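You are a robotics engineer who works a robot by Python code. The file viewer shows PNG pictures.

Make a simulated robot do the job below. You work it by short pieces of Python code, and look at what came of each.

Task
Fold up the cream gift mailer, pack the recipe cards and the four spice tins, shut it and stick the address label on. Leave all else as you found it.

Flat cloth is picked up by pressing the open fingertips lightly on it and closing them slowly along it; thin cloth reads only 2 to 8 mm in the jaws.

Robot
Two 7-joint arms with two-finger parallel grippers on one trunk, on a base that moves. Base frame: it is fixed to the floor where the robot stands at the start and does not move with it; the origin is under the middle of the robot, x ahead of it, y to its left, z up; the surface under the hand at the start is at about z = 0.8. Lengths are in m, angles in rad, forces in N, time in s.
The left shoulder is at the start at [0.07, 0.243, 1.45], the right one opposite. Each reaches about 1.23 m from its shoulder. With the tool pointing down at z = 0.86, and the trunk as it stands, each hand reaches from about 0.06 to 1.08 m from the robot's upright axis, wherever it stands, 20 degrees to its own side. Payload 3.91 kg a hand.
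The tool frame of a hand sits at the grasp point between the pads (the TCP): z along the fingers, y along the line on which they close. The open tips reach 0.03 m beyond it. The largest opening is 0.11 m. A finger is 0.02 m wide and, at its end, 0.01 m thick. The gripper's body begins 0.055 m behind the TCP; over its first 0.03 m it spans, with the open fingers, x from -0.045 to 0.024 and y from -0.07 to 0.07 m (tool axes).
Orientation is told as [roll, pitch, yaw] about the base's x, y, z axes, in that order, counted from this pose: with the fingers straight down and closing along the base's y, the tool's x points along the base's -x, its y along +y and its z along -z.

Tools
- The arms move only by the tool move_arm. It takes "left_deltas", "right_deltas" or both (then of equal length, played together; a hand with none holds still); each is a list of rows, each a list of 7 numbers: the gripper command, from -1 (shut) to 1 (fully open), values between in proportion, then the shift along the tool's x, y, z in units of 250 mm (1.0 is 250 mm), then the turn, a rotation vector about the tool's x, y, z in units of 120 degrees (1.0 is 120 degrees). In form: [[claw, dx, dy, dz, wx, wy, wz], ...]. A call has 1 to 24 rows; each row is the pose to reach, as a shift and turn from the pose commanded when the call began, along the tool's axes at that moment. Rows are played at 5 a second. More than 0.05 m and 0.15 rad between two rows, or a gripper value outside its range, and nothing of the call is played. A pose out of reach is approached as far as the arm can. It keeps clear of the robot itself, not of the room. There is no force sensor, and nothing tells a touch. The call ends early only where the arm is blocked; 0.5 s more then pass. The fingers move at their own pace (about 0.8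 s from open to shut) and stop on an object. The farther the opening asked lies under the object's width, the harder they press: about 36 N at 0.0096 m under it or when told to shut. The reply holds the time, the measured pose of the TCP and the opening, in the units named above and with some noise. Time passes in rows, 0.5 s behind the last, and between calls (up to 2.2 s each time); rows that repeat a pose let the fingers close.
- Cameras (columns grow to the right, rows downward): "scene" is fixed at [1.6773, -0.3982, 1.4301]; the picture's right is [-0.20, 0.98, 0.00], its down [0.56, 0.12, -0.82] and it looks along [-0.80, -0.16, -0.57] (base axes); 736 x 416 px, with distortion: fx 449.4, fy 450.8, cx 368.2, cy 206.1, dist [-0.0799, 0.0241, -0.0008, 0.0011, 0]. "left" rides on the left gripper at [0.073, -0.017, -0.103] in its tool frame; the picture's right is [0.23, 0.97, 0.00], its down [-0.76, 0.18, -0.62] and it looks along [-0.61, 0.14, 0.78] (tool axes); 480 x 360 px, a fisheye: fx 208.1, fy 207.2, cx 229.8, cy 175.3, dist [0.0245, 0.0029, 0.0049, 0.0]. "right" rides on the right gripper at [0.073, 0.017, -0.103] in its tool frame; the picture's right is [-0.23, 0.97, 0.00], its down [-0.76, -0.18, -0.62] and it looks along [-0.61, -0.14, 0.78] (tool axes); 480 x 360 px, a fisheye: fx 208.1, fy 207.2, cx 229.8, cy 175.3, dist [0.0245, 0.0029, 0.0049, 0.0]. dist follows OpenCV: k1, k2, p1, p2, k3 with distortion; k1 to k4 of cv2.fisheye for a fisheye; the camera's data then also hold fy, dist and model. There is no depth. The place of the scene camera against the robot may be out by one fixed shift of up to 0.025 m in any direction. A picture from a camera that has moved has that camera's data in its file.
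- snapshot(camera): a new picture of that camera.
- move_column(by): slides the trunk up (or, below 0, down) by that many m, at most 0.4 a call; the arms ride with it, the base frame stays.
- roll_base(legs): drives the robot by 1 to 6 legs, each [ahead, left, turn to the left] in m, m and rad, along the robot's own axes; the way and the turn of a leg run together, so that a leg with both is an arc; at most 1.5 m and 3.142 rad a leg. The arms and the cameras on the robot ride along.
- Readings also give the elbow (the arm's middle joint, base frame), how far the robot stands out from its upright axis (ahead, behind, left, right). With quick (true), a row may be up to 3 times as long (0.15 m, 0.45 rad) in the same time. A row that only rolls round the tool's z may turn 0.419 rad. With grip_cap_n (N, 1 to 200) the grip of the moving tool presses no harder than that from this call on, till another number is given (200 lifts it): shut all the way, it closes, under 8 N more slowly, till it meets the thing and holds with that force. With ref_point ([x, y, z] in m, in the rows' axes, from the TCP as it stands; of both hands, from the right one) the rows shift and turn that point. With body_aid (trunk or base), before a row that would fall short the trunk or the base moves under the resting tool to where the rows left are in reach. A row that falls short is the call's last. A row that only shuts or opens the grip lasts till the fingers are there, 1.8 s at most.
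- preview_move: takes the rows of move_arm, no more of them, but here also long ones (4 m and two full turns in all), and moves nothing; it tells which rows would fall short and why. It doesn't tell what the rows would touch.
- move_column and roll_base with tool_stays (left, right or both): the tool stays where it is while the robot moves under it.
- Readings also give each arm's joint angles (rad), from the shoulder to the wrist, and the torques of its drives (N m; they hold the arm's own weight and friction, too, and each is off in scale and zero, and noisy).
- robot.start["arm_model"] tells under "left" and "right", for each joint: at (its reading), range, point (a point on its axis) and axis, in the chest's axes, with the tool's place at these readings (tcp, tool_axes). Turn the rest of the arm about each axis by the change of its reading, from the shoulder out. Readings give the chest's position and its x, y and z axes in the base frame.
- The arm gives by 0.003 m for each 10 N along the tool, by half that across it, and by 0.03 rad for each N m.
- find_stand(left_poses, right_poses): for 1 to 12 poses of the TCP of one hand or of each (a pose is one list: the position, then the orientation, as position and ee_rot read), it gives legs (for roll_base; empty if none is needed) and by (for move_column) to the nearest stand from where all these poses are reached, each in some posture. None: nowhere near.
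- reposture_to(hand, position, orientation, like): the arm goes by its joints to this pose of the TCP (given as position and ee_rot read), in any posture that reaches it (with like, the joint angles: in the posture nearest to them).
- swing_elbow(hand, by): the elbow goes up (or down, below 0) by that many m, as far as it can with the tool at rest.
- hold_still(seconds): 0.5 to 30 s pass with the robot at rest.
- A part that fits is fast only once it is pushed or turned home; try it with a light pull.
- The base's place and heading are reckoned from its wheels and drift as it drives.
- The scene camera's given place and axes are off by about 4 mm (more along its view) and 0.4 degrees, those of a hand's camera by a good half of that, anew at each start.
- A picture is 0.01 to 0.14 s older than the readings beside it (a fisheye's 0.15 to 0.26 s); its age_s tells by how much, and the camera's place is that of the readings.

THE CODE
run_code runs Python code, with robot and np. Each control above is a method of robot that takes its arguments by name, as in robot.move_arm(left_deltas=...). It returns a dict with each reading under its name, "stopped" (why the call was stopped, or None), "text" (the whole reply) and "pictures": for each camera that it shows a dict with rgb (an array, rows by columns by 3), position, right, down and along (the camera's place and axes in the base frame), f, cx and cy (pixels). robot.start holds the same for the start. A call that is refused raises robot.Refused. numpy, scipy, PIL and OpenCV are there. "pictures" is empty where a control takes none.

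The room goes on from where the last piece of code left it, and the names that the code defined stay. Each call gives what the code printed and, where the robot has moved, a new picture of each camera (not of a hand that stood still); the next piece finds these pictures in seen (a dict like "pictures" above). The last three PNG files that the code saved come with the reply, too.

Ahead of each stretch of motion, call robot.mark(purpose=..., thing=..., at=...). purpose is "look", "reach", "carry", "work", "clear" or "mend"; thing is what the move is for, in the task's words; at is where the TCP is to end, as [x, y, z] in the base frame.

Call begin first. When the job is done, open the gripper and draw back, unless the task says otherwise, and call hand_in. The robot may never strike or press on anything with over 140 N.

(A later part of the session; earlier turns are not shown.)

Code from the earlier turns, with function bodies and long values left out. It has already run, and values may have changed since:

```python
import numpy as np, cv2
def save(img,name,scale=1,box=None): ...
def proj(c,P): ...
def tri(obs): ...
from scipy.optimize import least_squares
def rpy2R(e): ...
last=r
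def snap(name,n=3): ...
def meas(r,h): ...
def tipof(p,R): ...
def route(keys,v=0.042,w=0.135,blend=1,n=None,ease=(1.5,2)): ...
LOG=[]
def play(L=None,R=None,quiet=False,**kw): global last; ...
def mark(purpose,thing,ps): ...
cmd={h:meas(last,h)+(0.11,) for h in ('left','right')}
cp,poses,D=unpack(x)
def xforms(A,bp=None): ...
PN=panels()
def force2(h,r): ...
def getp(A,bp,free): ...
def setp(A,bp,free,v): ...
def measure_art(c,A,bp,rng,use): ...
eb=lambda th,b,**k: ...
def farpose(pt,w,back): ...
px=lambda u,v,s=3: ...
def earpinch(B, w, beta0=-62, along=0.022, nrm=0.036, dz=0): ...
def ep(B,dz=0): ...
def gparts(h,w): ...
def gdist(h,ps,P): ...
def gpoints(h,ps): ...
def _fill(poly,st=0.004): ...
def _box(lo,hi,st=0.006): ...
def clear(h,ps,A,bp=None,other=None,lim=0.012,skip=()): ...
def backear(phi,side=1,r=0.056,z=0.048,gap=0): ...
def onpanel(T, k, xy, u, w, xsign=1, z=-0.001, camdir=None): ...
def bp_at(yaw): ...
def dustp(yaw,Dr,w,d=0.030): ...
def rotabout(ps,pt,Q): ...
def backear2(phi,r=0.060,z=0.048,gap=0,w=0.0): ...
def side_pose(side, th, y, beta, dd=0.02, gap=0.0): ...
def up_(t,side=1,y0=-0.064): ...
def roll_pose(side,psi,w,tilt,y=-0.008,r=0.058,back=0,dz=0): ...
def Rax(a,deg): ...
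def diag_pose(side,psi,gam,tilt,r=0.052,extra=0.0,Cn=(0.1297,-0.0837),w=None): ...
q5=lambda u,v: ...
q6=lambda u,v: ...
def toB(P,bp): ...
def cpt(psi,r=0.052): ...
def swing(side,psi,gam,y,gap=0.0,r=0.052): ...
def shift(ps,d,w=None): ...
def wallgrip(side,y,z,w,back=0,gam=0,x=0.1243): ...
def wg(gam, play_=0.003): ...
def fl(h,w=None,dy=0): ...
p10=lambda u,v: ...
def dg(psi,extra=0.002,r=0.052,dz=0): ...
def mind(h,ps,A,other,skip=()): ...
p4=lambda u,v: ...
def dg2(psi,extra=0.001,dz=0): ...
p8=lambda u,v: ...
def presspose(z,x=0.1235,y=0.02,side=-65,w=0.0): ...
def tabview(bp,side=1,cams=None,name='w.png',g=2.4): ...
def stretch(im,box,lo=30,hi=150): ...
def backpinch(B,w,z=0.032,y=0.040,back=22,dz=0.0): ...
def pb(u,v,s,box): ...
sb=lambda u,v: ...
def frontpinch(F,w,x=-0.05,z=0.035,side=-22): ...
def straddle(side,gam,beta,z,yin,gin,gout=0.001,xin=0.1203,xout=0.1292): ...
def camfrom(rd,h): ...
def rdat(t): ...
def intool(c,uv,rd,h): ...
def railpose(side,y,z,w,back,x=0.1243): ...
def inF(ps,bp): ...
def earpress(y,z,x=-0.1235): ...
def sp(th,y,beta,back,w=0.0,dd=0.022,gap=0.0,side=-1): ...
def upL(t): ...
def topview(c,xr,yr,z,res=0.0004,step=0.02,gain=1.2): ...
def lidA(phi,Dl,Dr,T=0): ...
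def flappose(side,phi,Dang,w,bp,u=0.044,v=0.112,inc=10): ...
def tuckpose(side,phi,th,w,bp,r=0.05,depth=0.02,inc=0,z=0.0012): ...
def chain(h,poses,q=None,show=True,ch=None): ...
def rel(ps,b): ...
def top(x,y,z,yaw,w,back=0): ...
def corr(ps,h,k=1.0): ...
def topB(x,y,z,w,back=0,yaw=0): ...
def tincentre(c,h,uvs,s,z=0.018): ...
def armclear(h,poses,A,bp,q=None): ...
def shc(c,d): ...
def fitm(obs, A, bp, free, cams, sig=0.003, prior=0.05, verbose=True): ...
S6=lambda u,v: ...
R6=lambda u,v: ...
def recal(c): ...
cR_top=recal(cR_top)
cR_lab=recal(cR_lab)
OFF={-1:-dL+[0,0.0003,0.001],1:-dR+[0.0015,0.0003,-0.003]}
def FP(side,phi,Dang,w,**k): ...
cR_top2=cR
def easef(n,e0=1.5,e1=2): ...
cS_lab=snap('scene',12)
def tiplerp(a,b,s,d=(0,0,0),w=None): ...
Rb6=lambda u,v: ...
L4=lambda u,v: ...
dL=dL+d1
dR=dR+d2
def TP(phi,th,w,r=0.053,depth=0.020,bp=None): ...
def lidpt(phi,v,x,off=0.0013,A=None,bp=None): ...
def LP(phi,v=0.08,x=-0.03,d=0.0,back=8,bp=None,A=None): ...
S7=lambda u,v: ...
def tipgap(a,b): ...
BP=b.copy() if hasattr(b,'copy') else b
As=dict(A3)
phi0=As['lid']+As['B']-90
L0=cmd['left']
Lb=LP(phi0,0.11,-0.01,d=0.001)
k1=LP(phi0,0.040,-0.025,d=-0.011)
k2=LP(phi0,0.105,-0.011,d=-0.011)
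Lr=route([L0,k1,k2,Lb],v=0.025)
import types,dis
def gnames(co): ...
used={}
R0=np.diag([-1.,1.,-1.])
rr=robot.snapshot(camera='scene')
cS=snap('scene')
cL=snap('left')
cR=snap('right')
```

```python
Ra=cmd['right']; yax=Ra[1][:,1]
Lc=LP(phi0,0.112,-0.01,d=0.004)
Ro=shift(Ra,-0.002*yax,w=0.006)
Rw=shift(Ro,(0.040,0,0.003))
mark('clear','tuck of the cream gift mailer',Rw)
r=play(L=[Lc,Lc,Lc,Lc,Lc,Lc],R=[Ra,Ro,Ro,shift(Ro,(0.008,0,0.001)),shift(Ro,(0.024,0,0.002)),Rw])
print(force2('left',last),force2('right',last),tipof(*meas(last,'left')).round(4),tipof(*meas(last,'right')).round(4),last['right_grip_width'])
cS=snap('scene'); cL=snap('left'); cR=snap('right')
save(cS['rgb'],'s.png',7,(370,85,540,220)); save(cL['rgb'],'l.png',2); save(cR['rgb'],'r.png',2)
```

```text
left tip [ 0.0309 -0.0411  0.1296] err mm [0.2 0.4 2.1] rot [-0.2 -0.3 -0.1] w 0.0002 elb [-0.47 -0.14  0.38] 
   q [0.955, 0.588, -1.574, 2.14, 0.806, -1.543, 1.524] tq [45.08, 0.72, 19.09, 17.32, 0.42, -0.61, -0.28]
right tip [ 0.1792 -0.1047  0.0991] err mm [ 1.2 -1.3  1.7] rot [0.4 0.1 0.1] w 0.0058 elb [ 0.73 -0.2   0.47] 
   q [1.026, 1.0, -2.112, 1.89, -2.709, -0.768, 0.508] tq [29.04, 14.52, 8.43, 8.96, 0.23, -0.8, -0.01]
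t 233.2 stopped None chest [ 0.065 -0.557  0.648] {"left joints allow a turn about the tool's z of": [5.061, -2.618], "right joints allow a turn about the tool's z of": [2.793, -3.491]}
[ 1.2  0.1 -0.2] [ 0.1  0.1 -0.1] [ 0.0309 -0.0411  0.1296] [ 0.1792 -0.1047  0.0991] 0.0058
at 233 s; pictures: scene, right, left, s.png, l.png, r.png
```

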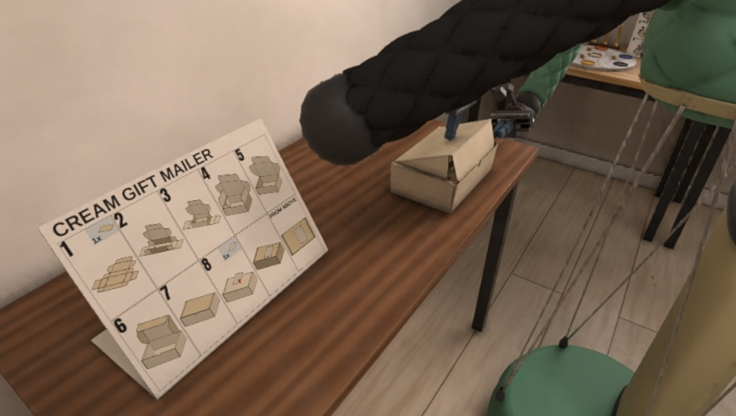

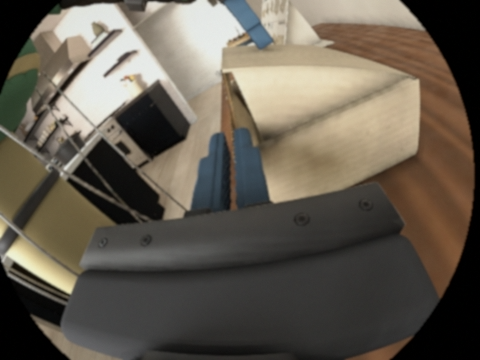

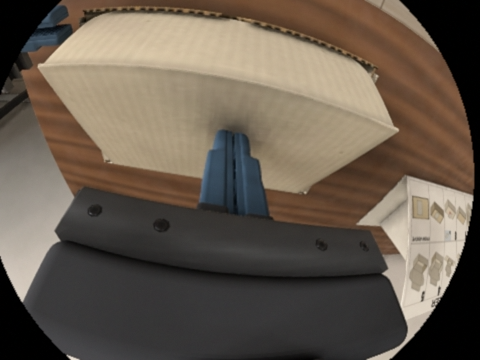

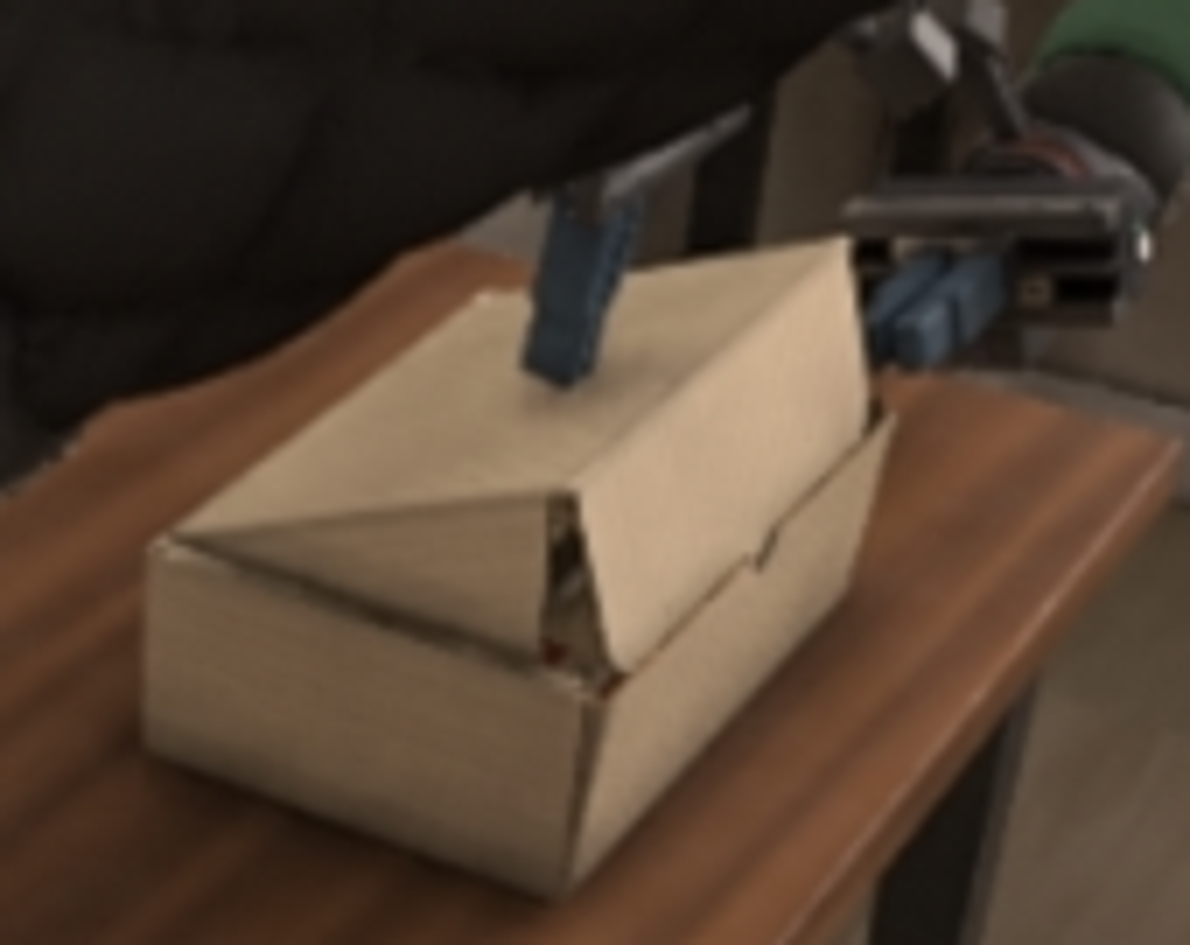

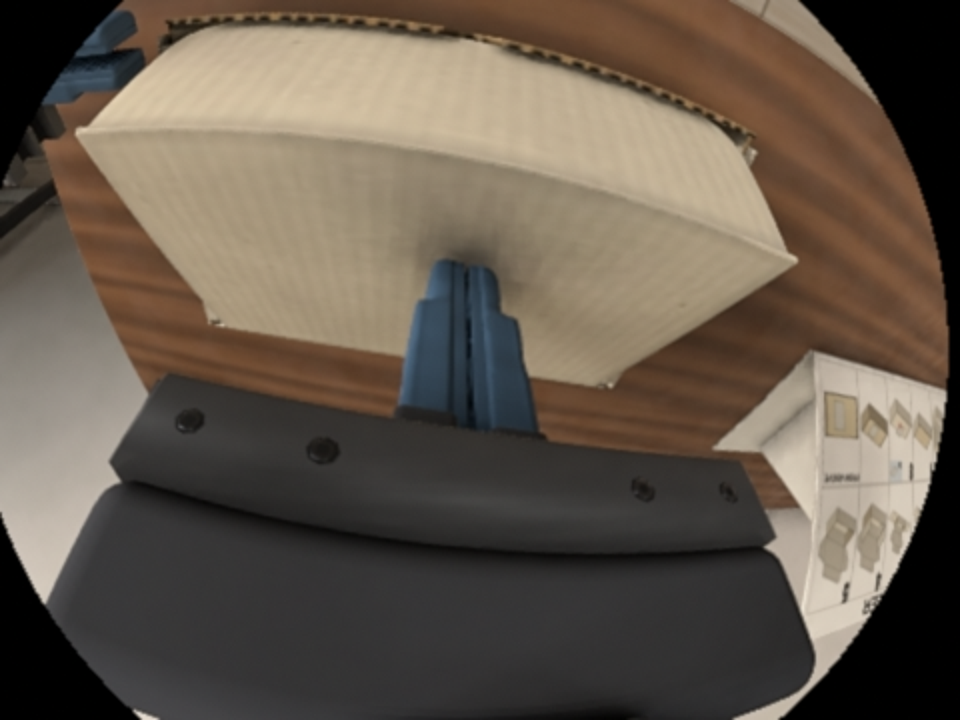

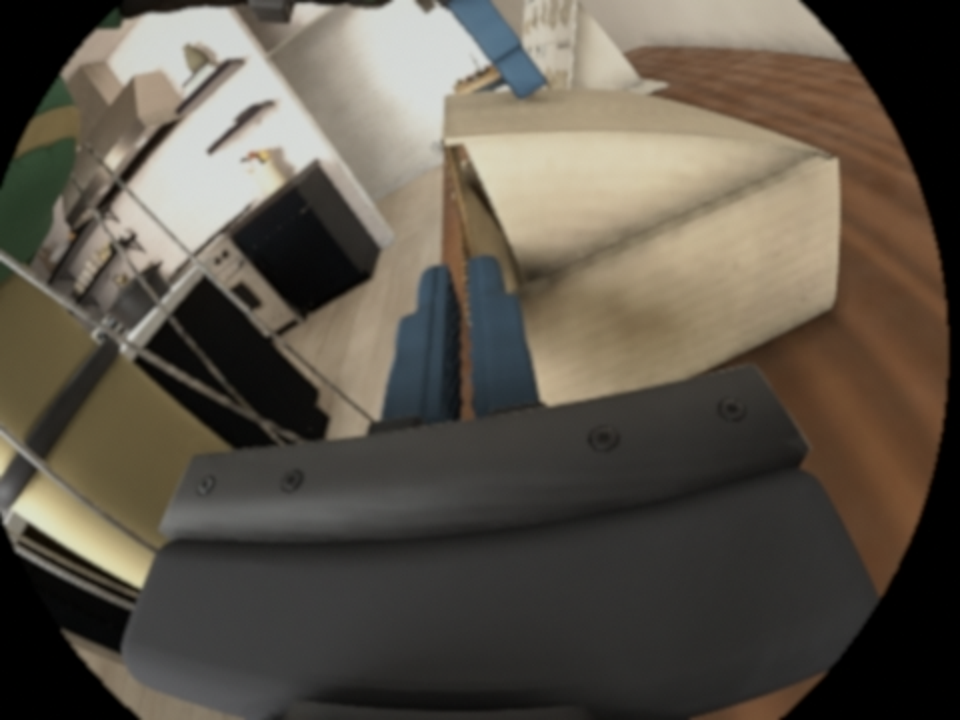

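```python
print(PN.keys() if hasattr(PN,'keys') else PN); print(S7)
fx_,fy_=D['fx'],D['fy']
S=lambda u,v: pb(u,v,7,(370,85,540,220))
H=lambda u,v: np.array(px(u,v,2))
base=list(PN.keys())[0]; print(base)
obs=[('S',base,(-fx_,fy_),S(146,748)),('S',base,(-fx_,-fy_),S(567,897)),('S',base,(fx_,-fy_),S(850,585)),
('S','lid',(-D['lx'],D['ly']),S(578,490)),('S','lid',(D['lx'],D['ly']),S(850,238)),
('S','F',(-D['wx'],-D['fw']),S(603,705)),('S','F',(D['wx'],-D['fw']),S(894,413)),
('L','lid',(-D['lx'],D['ly']),H(797,261)),('L','lid',(D['lx'],D['ly']),H(77,131)),
('L','lid',(-D['lx'],D['bw']),H(603,386)),('L','lid',(D['lx'],D['bw']),H(218,322)),
('L','F',(-D['wx'],-D['fw']),H(756,136)),('L','F',(D['wx'],-D['fw']),H(167,21)),
('R','lid',(D['lx'],D['ly']),H(444,142)),('R','lid',(-D['lx'],D['ly']),H(446,96)),('R',base,(fx_,fy_),H(836,303))]
a,b,d1,d2=fitm(obs,As,BP,['x','y','yaw','lid','F','B'],dict(S=cS,L=shc(cL,dL),R=shc(cR,dR)))
print(a)
```

```text
dict_keys(['floor', 'F', 'B', 'lid', 'T', 'eFl', 'eBl', 'Sl', 'tl', 'Il', 'Dl', 'eFr', 'eBr', 'Sr', 'tr', 'Ir', 'Dr'])
<function <lambda> at 0x7f8db27be5c0>
floor
res [ -0.2  -1.4  -3.2  -0.3   1.1   0.3  -1.6   0.5   2.8   1.5  -1.1  -1.5   1.8  -0.4  -0.7   1.7  -0.4 -10.7  -6.8   1.3   0.6  -1.4  -0.    7.5   0.4  -3.2
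  -0.5   0.1   3.8  -1.5  -0.2   0.3] 
 [ 0.0452 -0.0334  0.002   0.0091] {'yaw': -0.0, 'lid': 65.4, 'F': 84.3, 'B': 91.7} dL [-0.0013 -0.0017 -0.0013] dR [ 0.0014 -0.0071  0.002 ]
{'F': 84.27637682726778, 'eFr': 90, 'eFl': 90, 'eBl': 90, 'B': 91.66001526083168, 'eBr': 90, 'Dr': 88, 'ry': -0.03955490061944718, 'rx': -0.21496849344960026, 'lid': 65.38480644335931, 'Sr': 90, 'tr': 90, 'Ir': 90, 'Dl': 88, 'Sl': 90, 'tl': 90, 'Il': 90, 'T': 99.02247663970955, 'yaw': -1.3901541355973698e-18}
at 233 s; pictures: none, as the robot has not moved
```

```python
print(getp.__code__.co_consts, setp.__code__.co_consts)
for key in ('th','rz','yw','psi'):
    a_,b_=setp(As,BP,[key],[0.1]); print(key,b_)
```

```text
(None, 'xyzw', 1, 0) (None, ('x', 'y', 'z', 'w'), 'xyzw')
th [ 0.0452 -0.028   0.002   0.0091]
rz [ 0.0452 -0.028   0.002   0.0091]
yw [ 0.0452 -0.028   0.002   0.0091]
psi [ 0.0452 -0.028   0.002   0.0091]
at 233 s; pictures: none, as the robot has not moved
```

```python
a,b,d1,d2=fitm(obs,As,BP,['x','y','w','lid','F','B'],dict(S=cS,L=shc(cL,dL),R=shc(cR,dR)))
print(a['lid']+a['B']-90)
BP=b.copy(); As=dict(a); OFF[-1]=-(dL+d1); phi0=a['lid']+a['B']-90
m=meas(last,'left'); tp=m[0]+m[1]@np.array([0.01,0,0.028])
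T=xforms(As,BP); q=(tp-OFF[-1]-T['lid'][1])@T['lid'][0]; print('tip in lid coords',q.round(4),'v',q[1]-D['bw'])
for ph in (phi0,72,78,84,88,90,91):
    p=LP(ph,q[1]-D['bw'],q[0]); print(round(ph,1),tipof(p[0],p[1]).round(4))
print(tipof(cmd['left'][0],cmd['left'][1]))
```

```text
res [-0.1 -0.1 -1.7  0.  -0.7 -0.4 -0.6 -0.1  0.7  0.1  1.6 -0.7  1.  -0.8  0.1 -0.3 -0.2 -0.6 -3.4 -0.4  4.7  1.6  0.3  0.3 -0.2  0.2  0.1 -0.6 -0.1  0.2 -0.5
  0.6] 
 [ 0.0432 -0.0324  0.002   0.0444] {'lid': 64.8, 'F': 82.4, 'B': 91.4} dL [-0.0021 -0.0019  0.0001] dR [-0.0028 -0.002   0.0031]
66.27213191548526
tip in lid coords [-0.0103  0.2723 -0.0028] v 0.1103962573970726
66.3 [ 0.0305 -0.0418  0.1282]
72 [ 0.0307 -0.0458  0.118 ]
78 [ 0.0309 -0.049   0.1069]
84 [ 0.031  -0.051   0.0955]
88 [ 0.031  -0.0516  0.0878]
90 [ 0.031  -0.0518  0.0839]
91 [ 0.031  -0.0518  0.082 ]
[ 0.0305 -0.0414  0.1275]
at 233 s; pictures: none, as the robot has not moved
```

```python
rows=[LP(ph,0.111,-0.01) for ph in (68.5,72,76,80,83,85)]
mark('work','lid of the cream gift mailer',rows[-1])
r=play(L=rows)
print(force2('left',last))
cS=snap('scene'); cL=snap('left'); cR=snap('right')
save(cS['rgb'],'s.png',7,(370,85,540,220)); save(cL['rgb'],'l.png',2); save(cR['rgb'],'r.png',2)
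```

```text
left tip [ 0.0328 -0.053   0.095 ] err mm [ 1.4 -1.2  1.4] rot [-0.  -0.3  0. ] w 0.0003 elb [-0.46 -0.15  0.36] 
   q [0.911, 0.579, -1.602, 2.11, 0.75, -1.517, 1.562] tq [45.16, -0.84, 19.03, 18.43, 0.35, -0.46, -0.26]
right tip [ 0.1792 -0.1049  0.0991] err mm [ 1.2 -1.5  1.7] rot [ 0.3  0.1 -0.1] w 0.0058 elb [ 0.73 -0.2   0.47] 
   q [1.025, 0.998, -2.112, 1.887, -2.709, -0.77, 0.506] tq [29.83, 14.59, 8.7, 8.69, 0.22, -0.85, 0.05]
t 234.7 stopped None chest [ 0.065 -0.559  0.65 ] {"left joints allow a turn about the tool's z of": [5.236, -2.618]}
[ 0.  -0.6 -1.2]
at 235 s; pictures: scene, left, s.png, l.png, r.png
```

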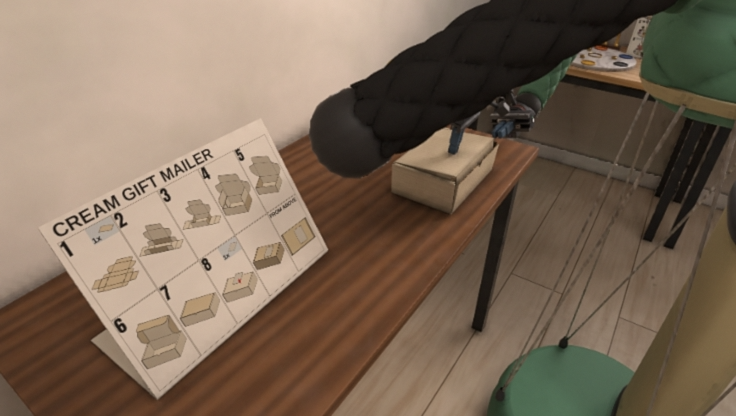

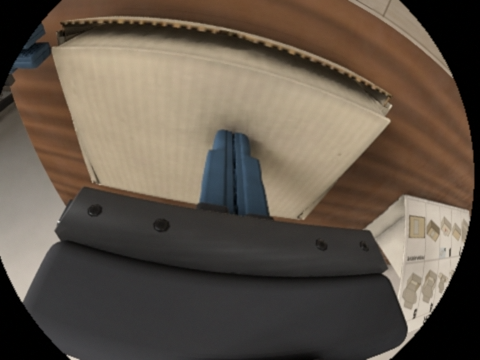

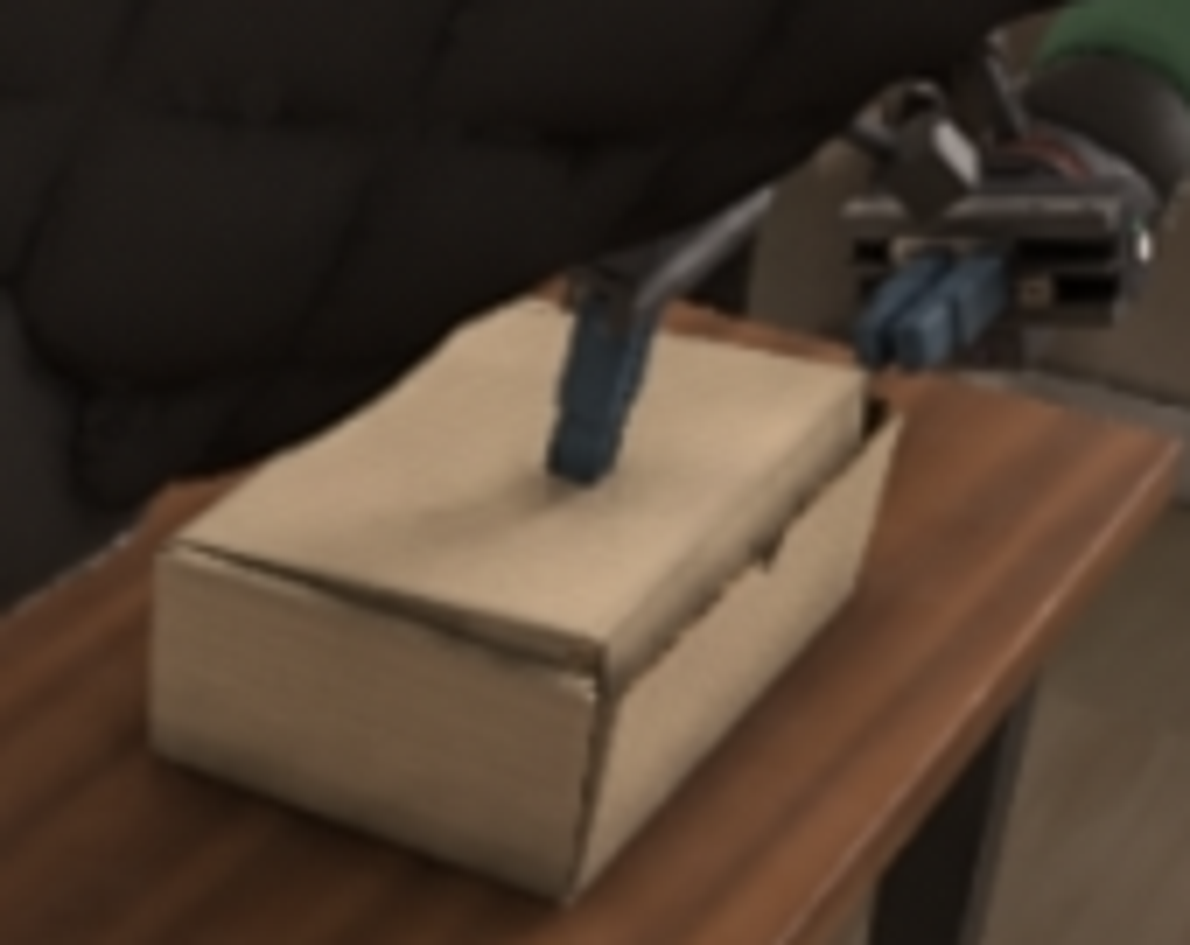

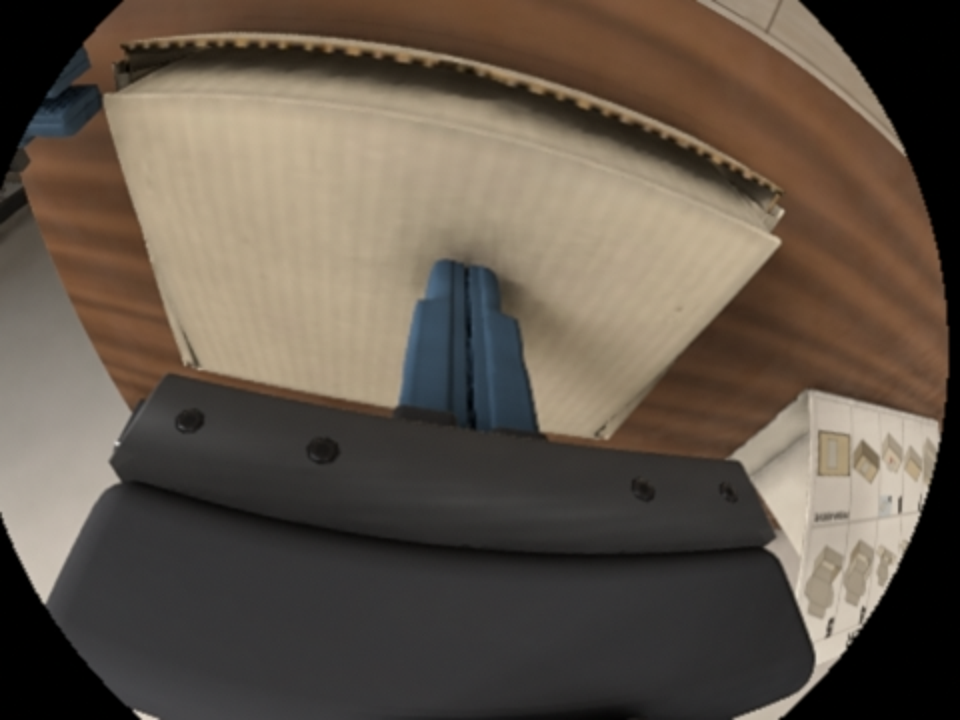

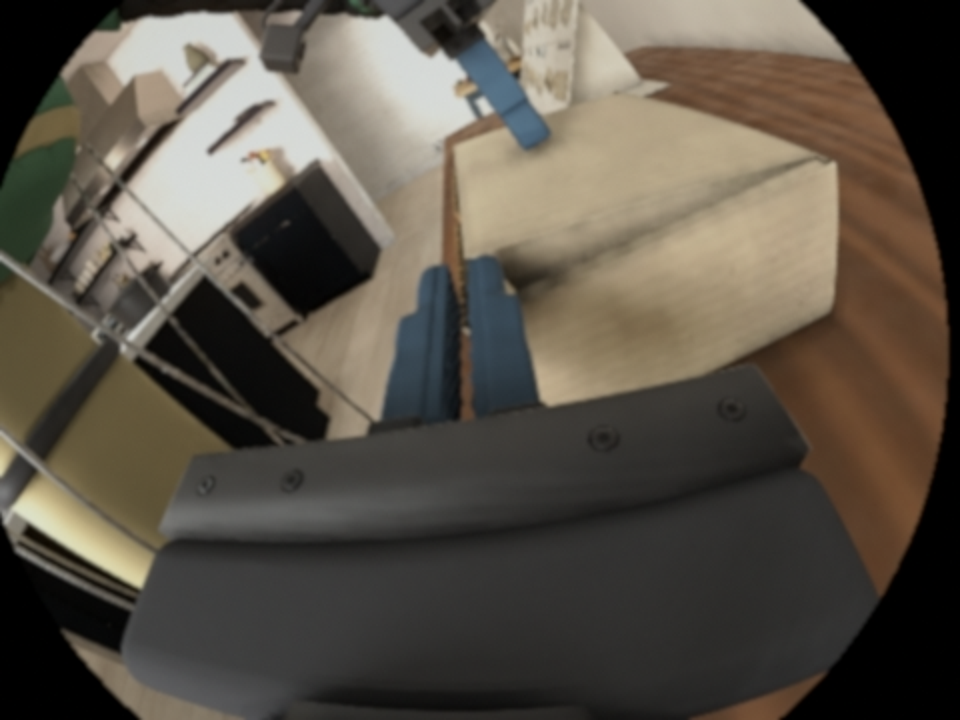

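```python
rows=[LP(ph,0.111,-0.01) for ph in (88,90.5,92)]
mark('work','lid of the cream gift mailer',rows[-1])
r=play(L=rows)
print(force2('left',last)); print(last['text'][:600])
cS=snap('scene'); cL=snap('left'); cR=snap('right')
save(cS['rgb'],'s.png',7,(370,85,540,220)); save(cL['rgb'],'l.png',2); save(cR['rgb'],'r.png',2)
```

```text
left tip [ 0.0314 -0.0531  0.0829] err mm [-0.1 -0.7  2.8] rot [-0.1 -0.5 -0.2] w 0.0002 elb [-0.46 -0.15  0.36] 
   q [0.897, 0.579, -1.609, 2.096, 0.733, -1.499, 1.559] tq [42.91, 0.69, 17.78, 18.23, 0.5, -0.59, -0.24]
right tip [ 0.1794 -0.1048  0.0991] err mm [ 1.3 -1.4  1.7] rot [ 0.3  0.1 -0. ] w 0.0058 elb [ 0.73 -0.2   0.47] 
   q [1.025, 1.0, -2.112, 1.888, -2.709, -0.77, 0.506] tq [28.19, 14.54, 8.75, 9.07, 0.28, -0.7, 0.03]
t 235.7 stopped None chest [ 0.065 -0.559  0.65 ] {"left joints allow a turn about the tool's z of": [5.236, -2.618]}
[1.1 0.2 1.2]
clock: 235.7
left_position: [0.6473, -0.3731, 0.9133]
left_ee_rot: [-0.008, -0.138, -2.025]
left_grip_width: 0.0002
left_joint angles: [0.897, 0.579, -1.609, 2.096, 0.733, -1.499, 1.559]
left_joint torques: [42.91, 0.69, 17.78, 18.23, 0.5, -0.59, -0.24]
left_elbow: [1.1275, -0.5237, 1.1583]
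right_position: [0.515, -0.2477, 0.9022]
right_ee_rot: [-1.519, 1.3, 1.145]
right_grip_width: 0.0058
right_joint angles: [1.025, 1.0, -2.112, 1.888, -2.709, -0.77, 0.506]
right_joint torques: [28.19, 14.54, 8.75, 9.07, 0.28, -0.7, 0.03]
right_elbow: [0.1054, 0.0869, 1.2709]
left joints allow a turn about th
at 236 s; pictures: scene, left, s.png, l.png, r.png
```

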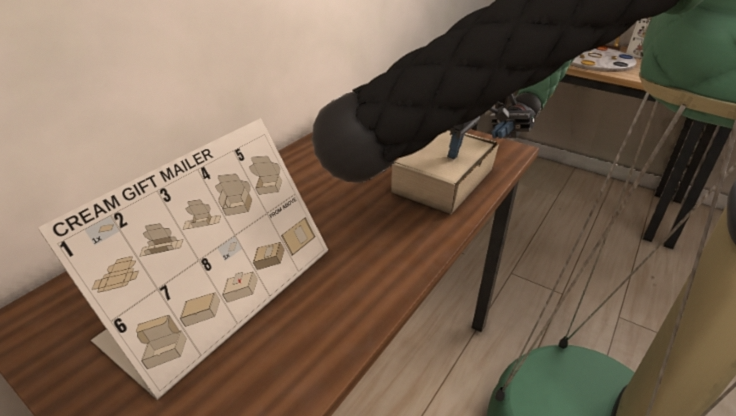

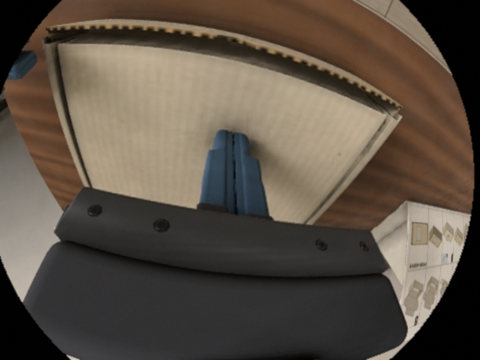

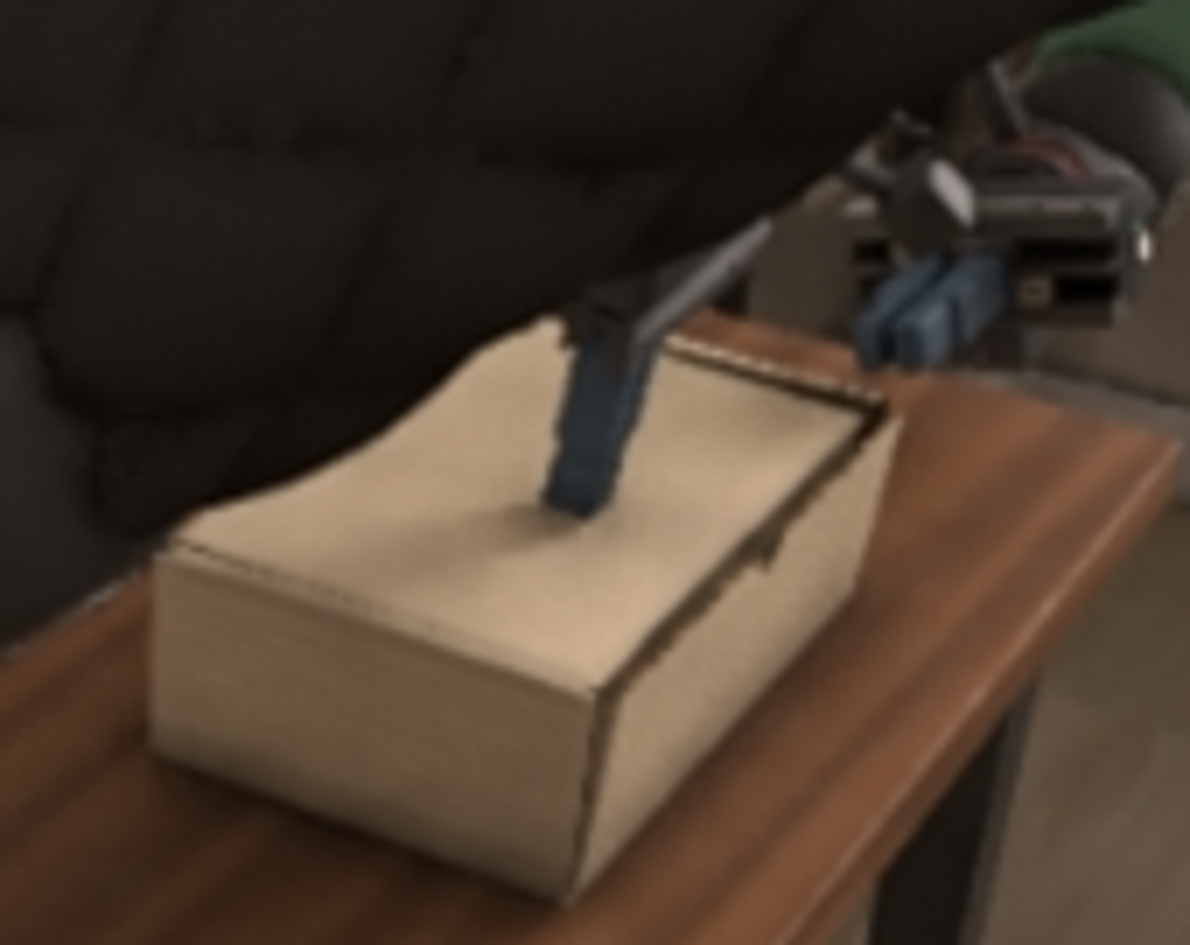

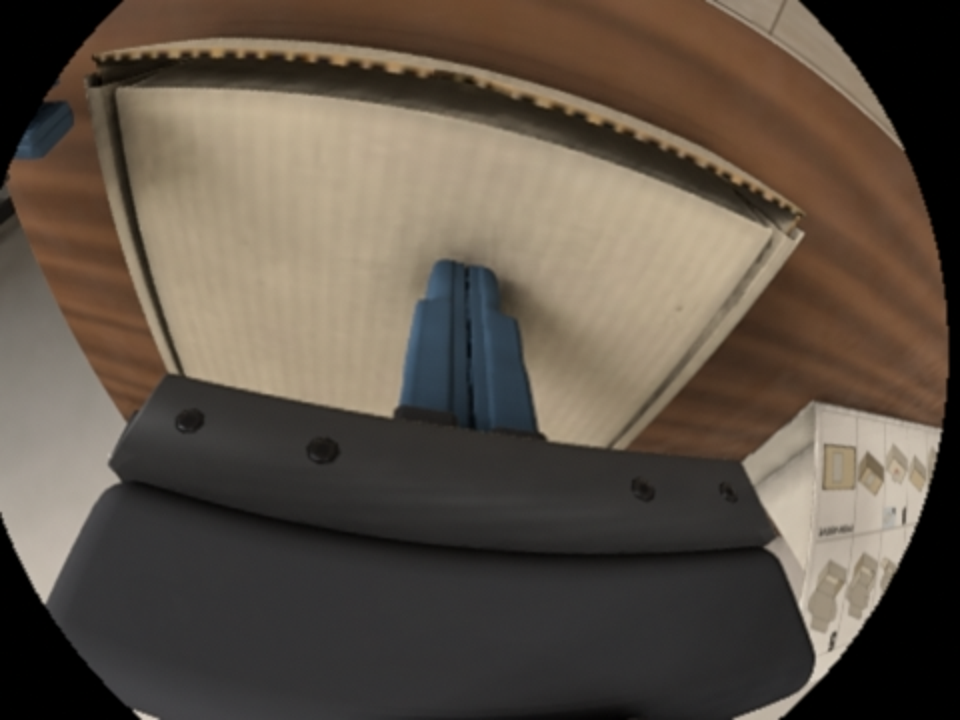

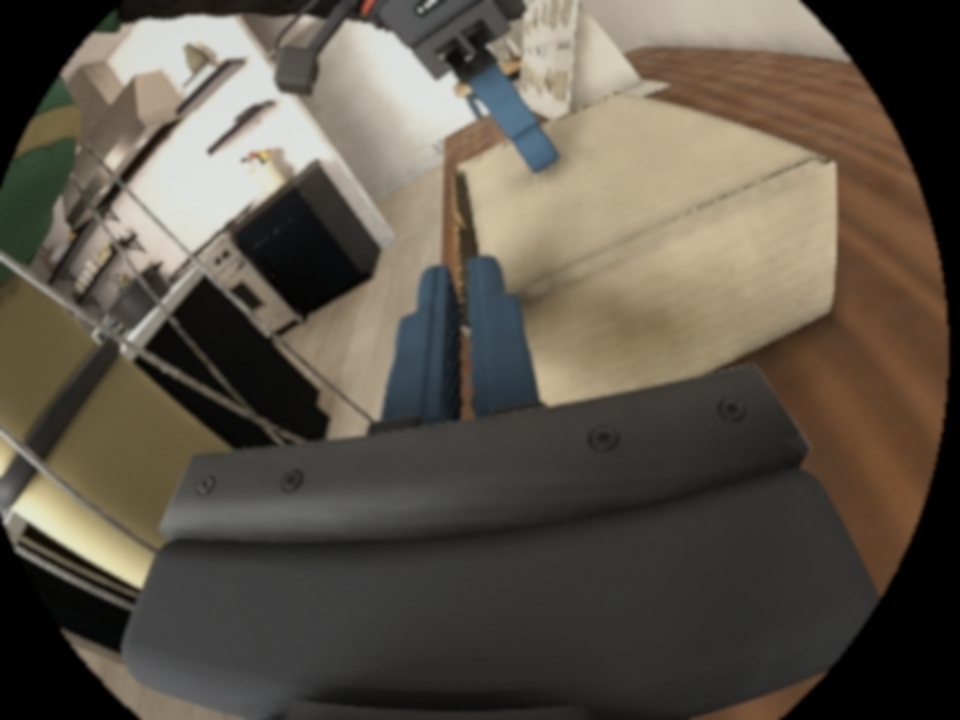

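```python
obs=[('S',base,(-fx_,fy_),S(152,752)),('S',base,(-fx_,-fy_),S(567,903)),('S',base,(fx_,-fy_),S(853,590)),
('S','lid',(-D['lx'],D['ly']),S(595,690)),('S','lid',(D['lx'],D['ly']),S(863,414)),
('S','F',(-D['wx'],-D['fw']),S(612,715)),('S','F',(D['wx'],-D['fw']),S(903,415)),
('L','lid',(-D['lx'],D['ly']),H(772,228)),('L','lid',(D['lx'],D['ly']),H(116,88)),
('L','F',(-D['wx'],-D['fw']),H(804,215)),('L','F',(D['wx'],-D['fw']),H(92,57)),
('L','Sl',(-D['so'],-D['sy']),H(804,234)),('L','Sr',(D['so'],-D['sy']),H(87,82)),
('R','lid',(-D['lx'],D['ly']),H(466,171)),('R',base,(fx_,fy_),H(836,303))]
A_=dict(As,lid=90,B=90,T=90)
a,b,d1,d2=fitm(obs,A_,BP,['x','y','w','lid','F','B'],dict(S=cS,L=shc(cL,dL),R=shc(cR,dR)))
print(a['lid']+a['B']-90)
save(cL['rgb'],'l1.png',8,(25,10,125,85)); save(cL['rgb'],'l2.png',8,(330,75,430,150))
```

```text
res [-0.3  0.  -0.7 -0.2 -0.6 -0.8  0.4 -0.   0.3  0.4  1.3 -1.6  0.1 -0.8  0.2  0.1  0.6 -0.1  1.3 -0.1 -1.   0.6 -2.2 -0.1  0.4 -0.4  0.2 -1.5 -0.5  0.3] 
 [ 0.042  -0.0349  0.002   0.05  ] {'lid': 89.8, 'F': 82.6, 'B': 91.4} dL [-0.0053 -0.0007 -0.0006] dR [-0.0058 -0.0026  0.0013]
91.27537105309358
at 236 s; pictures: l1.png, l2.png
```

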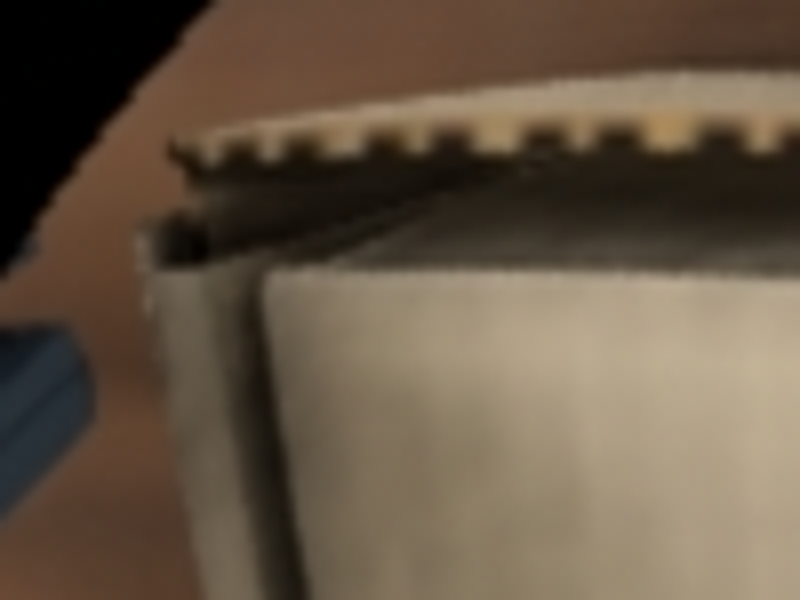

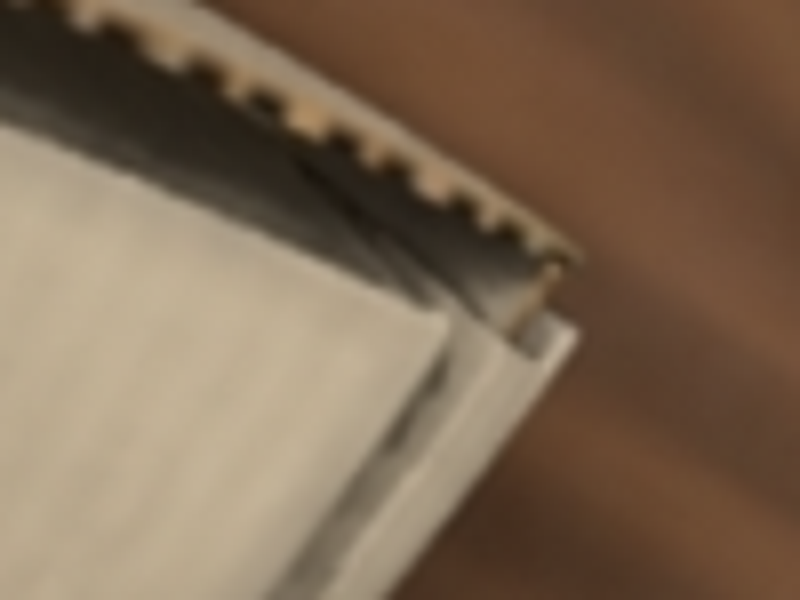

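```python
BP=b.copy(); As=dict(a); dL=dL+d1; dR=dR+d2; print(dL,dR)
for nm in ('cS_lab','cR_lab','cR_top','cR_top2'):
    c=globals()[nm]; print(nm,c['position'].round(3),c['along'].round(2),proj(c,np.array([[0.24,0.22,0.08],[0.312,0.224,0.08],[0.31,0.32,0.08],[0.236,0.32,0.08]])).round(1).tolist())
def labview(c,name,s=8,m=35):
    uv=proj(c,np.array([[0.24,0.22,0.08],[0.312,0.224,0.08],[0.31,0.32,0.08],[0.236,0.32,0.08]])); lo=np.floor(uv.min(0)-m).astype(int); hi=np.ceil(uv.max(0)+m).astype(int)
    lo=np.maximum(lo,0); box=(int(lo[0]),int(lo[1]),int(hi[0]),int(hi[1])); save(c['rgb'],name,s,box); print(name,box); return box
bS=labview(cS_lab,'a.png',10); bR1=labview(cR_lab,'b.png',8); bR2=labview(cR_top,'c.png',8)
```

```text
[-0.0004 -0.0008  0.0007] [-0.0049 -0.0056  0.0026]
cS_lab [-0.877 -0.484  0.617] [ 0.65  0.49 -0.57] [[404.7, 105.0], [416.0, 97.8], [391.1, 91.4], [377.9, 98.0]]
cR_lab [0.304 0.064 0.194] [-0.03  0.75 -0.66] [[290.4, 191.9], [215.2, 195.9], [219.8, 237.6], [274.7, 235.6]]
cR_top [0.348 0.026 0.365] [-0.73  0.14 -0.67] [[120.2, 108.6], [97.0, 71.4], [58.0, 94.6], [80.1, 127.1]]
cR_top2 [0.297 0.071 0.309] [-0.74  0.01 -0.67] [[86.1, 93.6], [57.0, 41.5], [7.0, 77.4], [35.6, 121.7]]
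a.png (342, 56, 451, 140)
b.png (180, 156, 326, 273)
c.png (22, 36, 156, 163)
at 236 s; pictures: a.png, b.png, c.png
```

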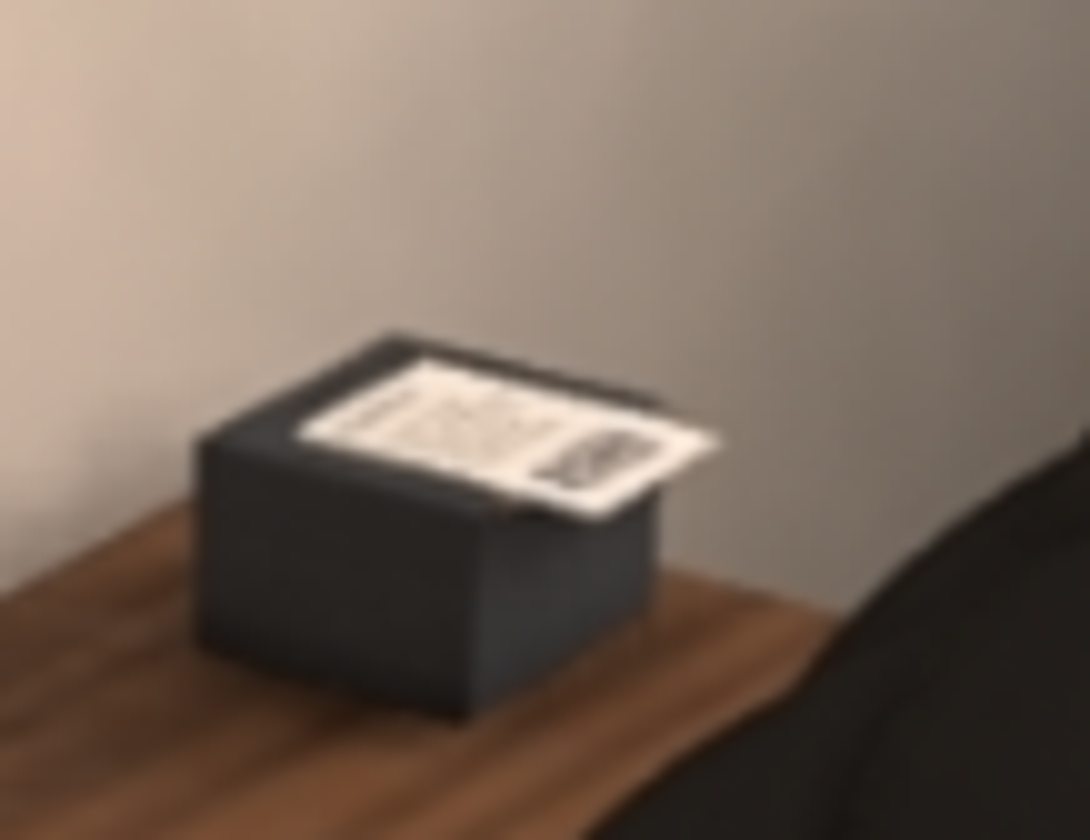

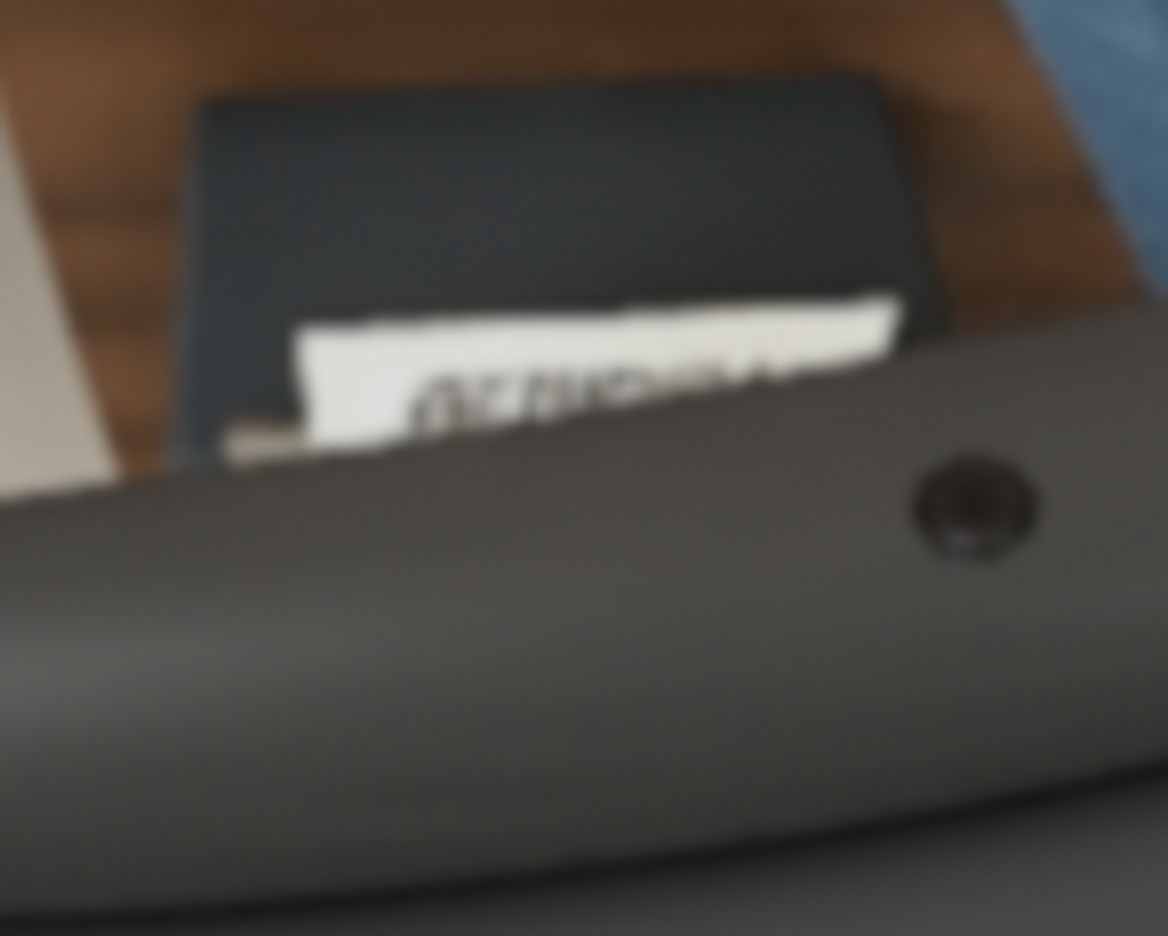

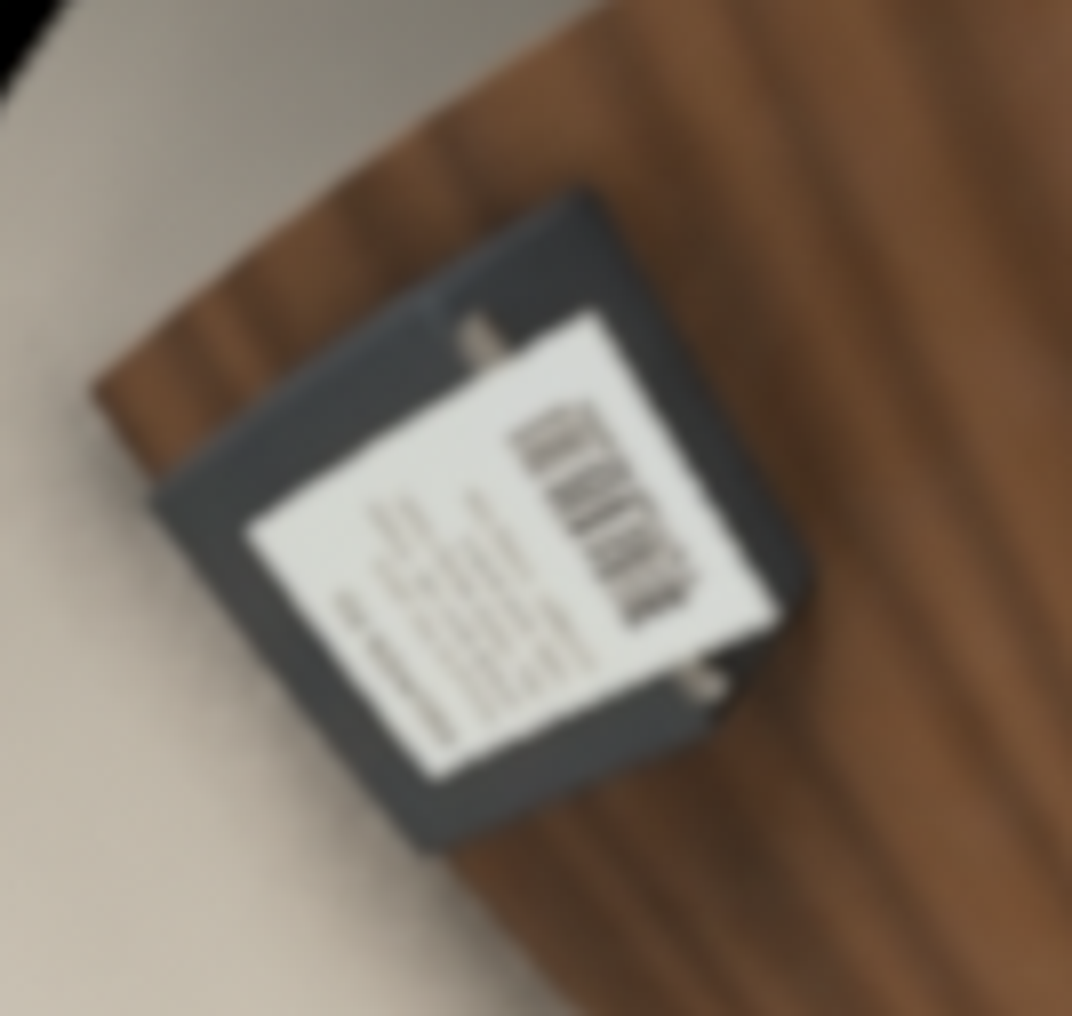

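```python
cS_lab=recal(cS_lab) if 'raw' in cS_lab else cS_lab; cR_lab=recal(cR_lab) if 'raw' in cR_lab else cR_lab
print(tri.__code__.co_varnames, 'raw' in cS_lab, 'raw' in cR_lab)
def tri2(obs):
    def f(X): return np.concatenate([proj(c,X)-uv for c,uv in obs])
    s=least_squares(f,[0.27,0.25,0.08]); return s.x.round(4), f(s.x).round(1)
a_=lambda u,v: pb(u,v,10,bS); b_=lambda u,v: pb(u,v,8,bR1); c_=lambda u,v: pb(u,v,8,bR2)
print('NL',tri2([(cS_lab,a_(600,522)),(cR_lab,b_(905,297)),(cR_top,c_(786,618))]))
print('NR',tri2([(cS_lab,a_(728,440)),(cR_lab,b_(294,328)),(cR_top,c_(594,306))]))
print('FL',tri2([(cS_lab,a_(290,436)),(cR_top,c_(433,783))]))
print('FR',tri2([(cS_lab,a_(425,357)),(cR_top,c_(242,530))]))
print('foot FL',tri2([(cS_lab,a_(470,722)),(cR_lab,b_(878,72)),(cR_top,c_(818,572))]))
print('foot FR',tri2([(cS_lab,a_(658,603)),(cR_lab,b_(196,98)),(cR_top,c_(586,180))]))
print('top BL',tri2([(cS_lab,a_(194,440)),(cR_top,c_(428,857))]))
print('top BR',tri2([(cS_lab,a_(392,328)),(cR_top,c_(146,497))]))
print('top FL',tri2([(cS_lab,a_(480,515)),(cR_top,c_(712,730))]))
bR3=labview(cR_top2,'c.png',8)
```

```text
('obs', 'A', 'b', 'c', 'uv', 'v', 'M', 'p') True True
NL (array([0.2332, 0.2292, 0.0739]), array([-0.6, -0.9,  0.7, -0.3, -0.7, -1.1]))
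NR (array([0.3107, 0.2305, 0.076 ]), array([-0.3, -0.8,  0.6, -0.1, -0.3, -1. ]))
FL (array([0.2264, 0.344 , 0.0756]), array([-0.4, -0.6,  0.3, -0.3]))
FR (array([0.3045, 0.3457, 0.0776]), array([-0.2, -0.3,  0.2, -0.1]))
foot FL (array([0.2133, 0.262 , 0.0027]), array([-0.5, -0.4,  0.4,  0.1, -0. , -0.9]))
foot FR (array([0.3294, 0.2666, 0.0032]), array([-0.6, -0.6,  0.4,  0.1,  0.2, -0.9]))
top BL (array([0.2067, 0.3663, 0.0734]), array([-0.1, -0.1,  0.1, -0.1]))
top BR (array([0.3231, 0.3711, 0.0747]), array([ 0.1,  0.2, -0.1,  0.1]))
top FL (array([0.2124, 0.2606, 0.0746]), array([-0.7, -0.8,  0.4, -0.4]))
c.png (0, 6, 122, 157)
at 236 s; pictures: c.png
```

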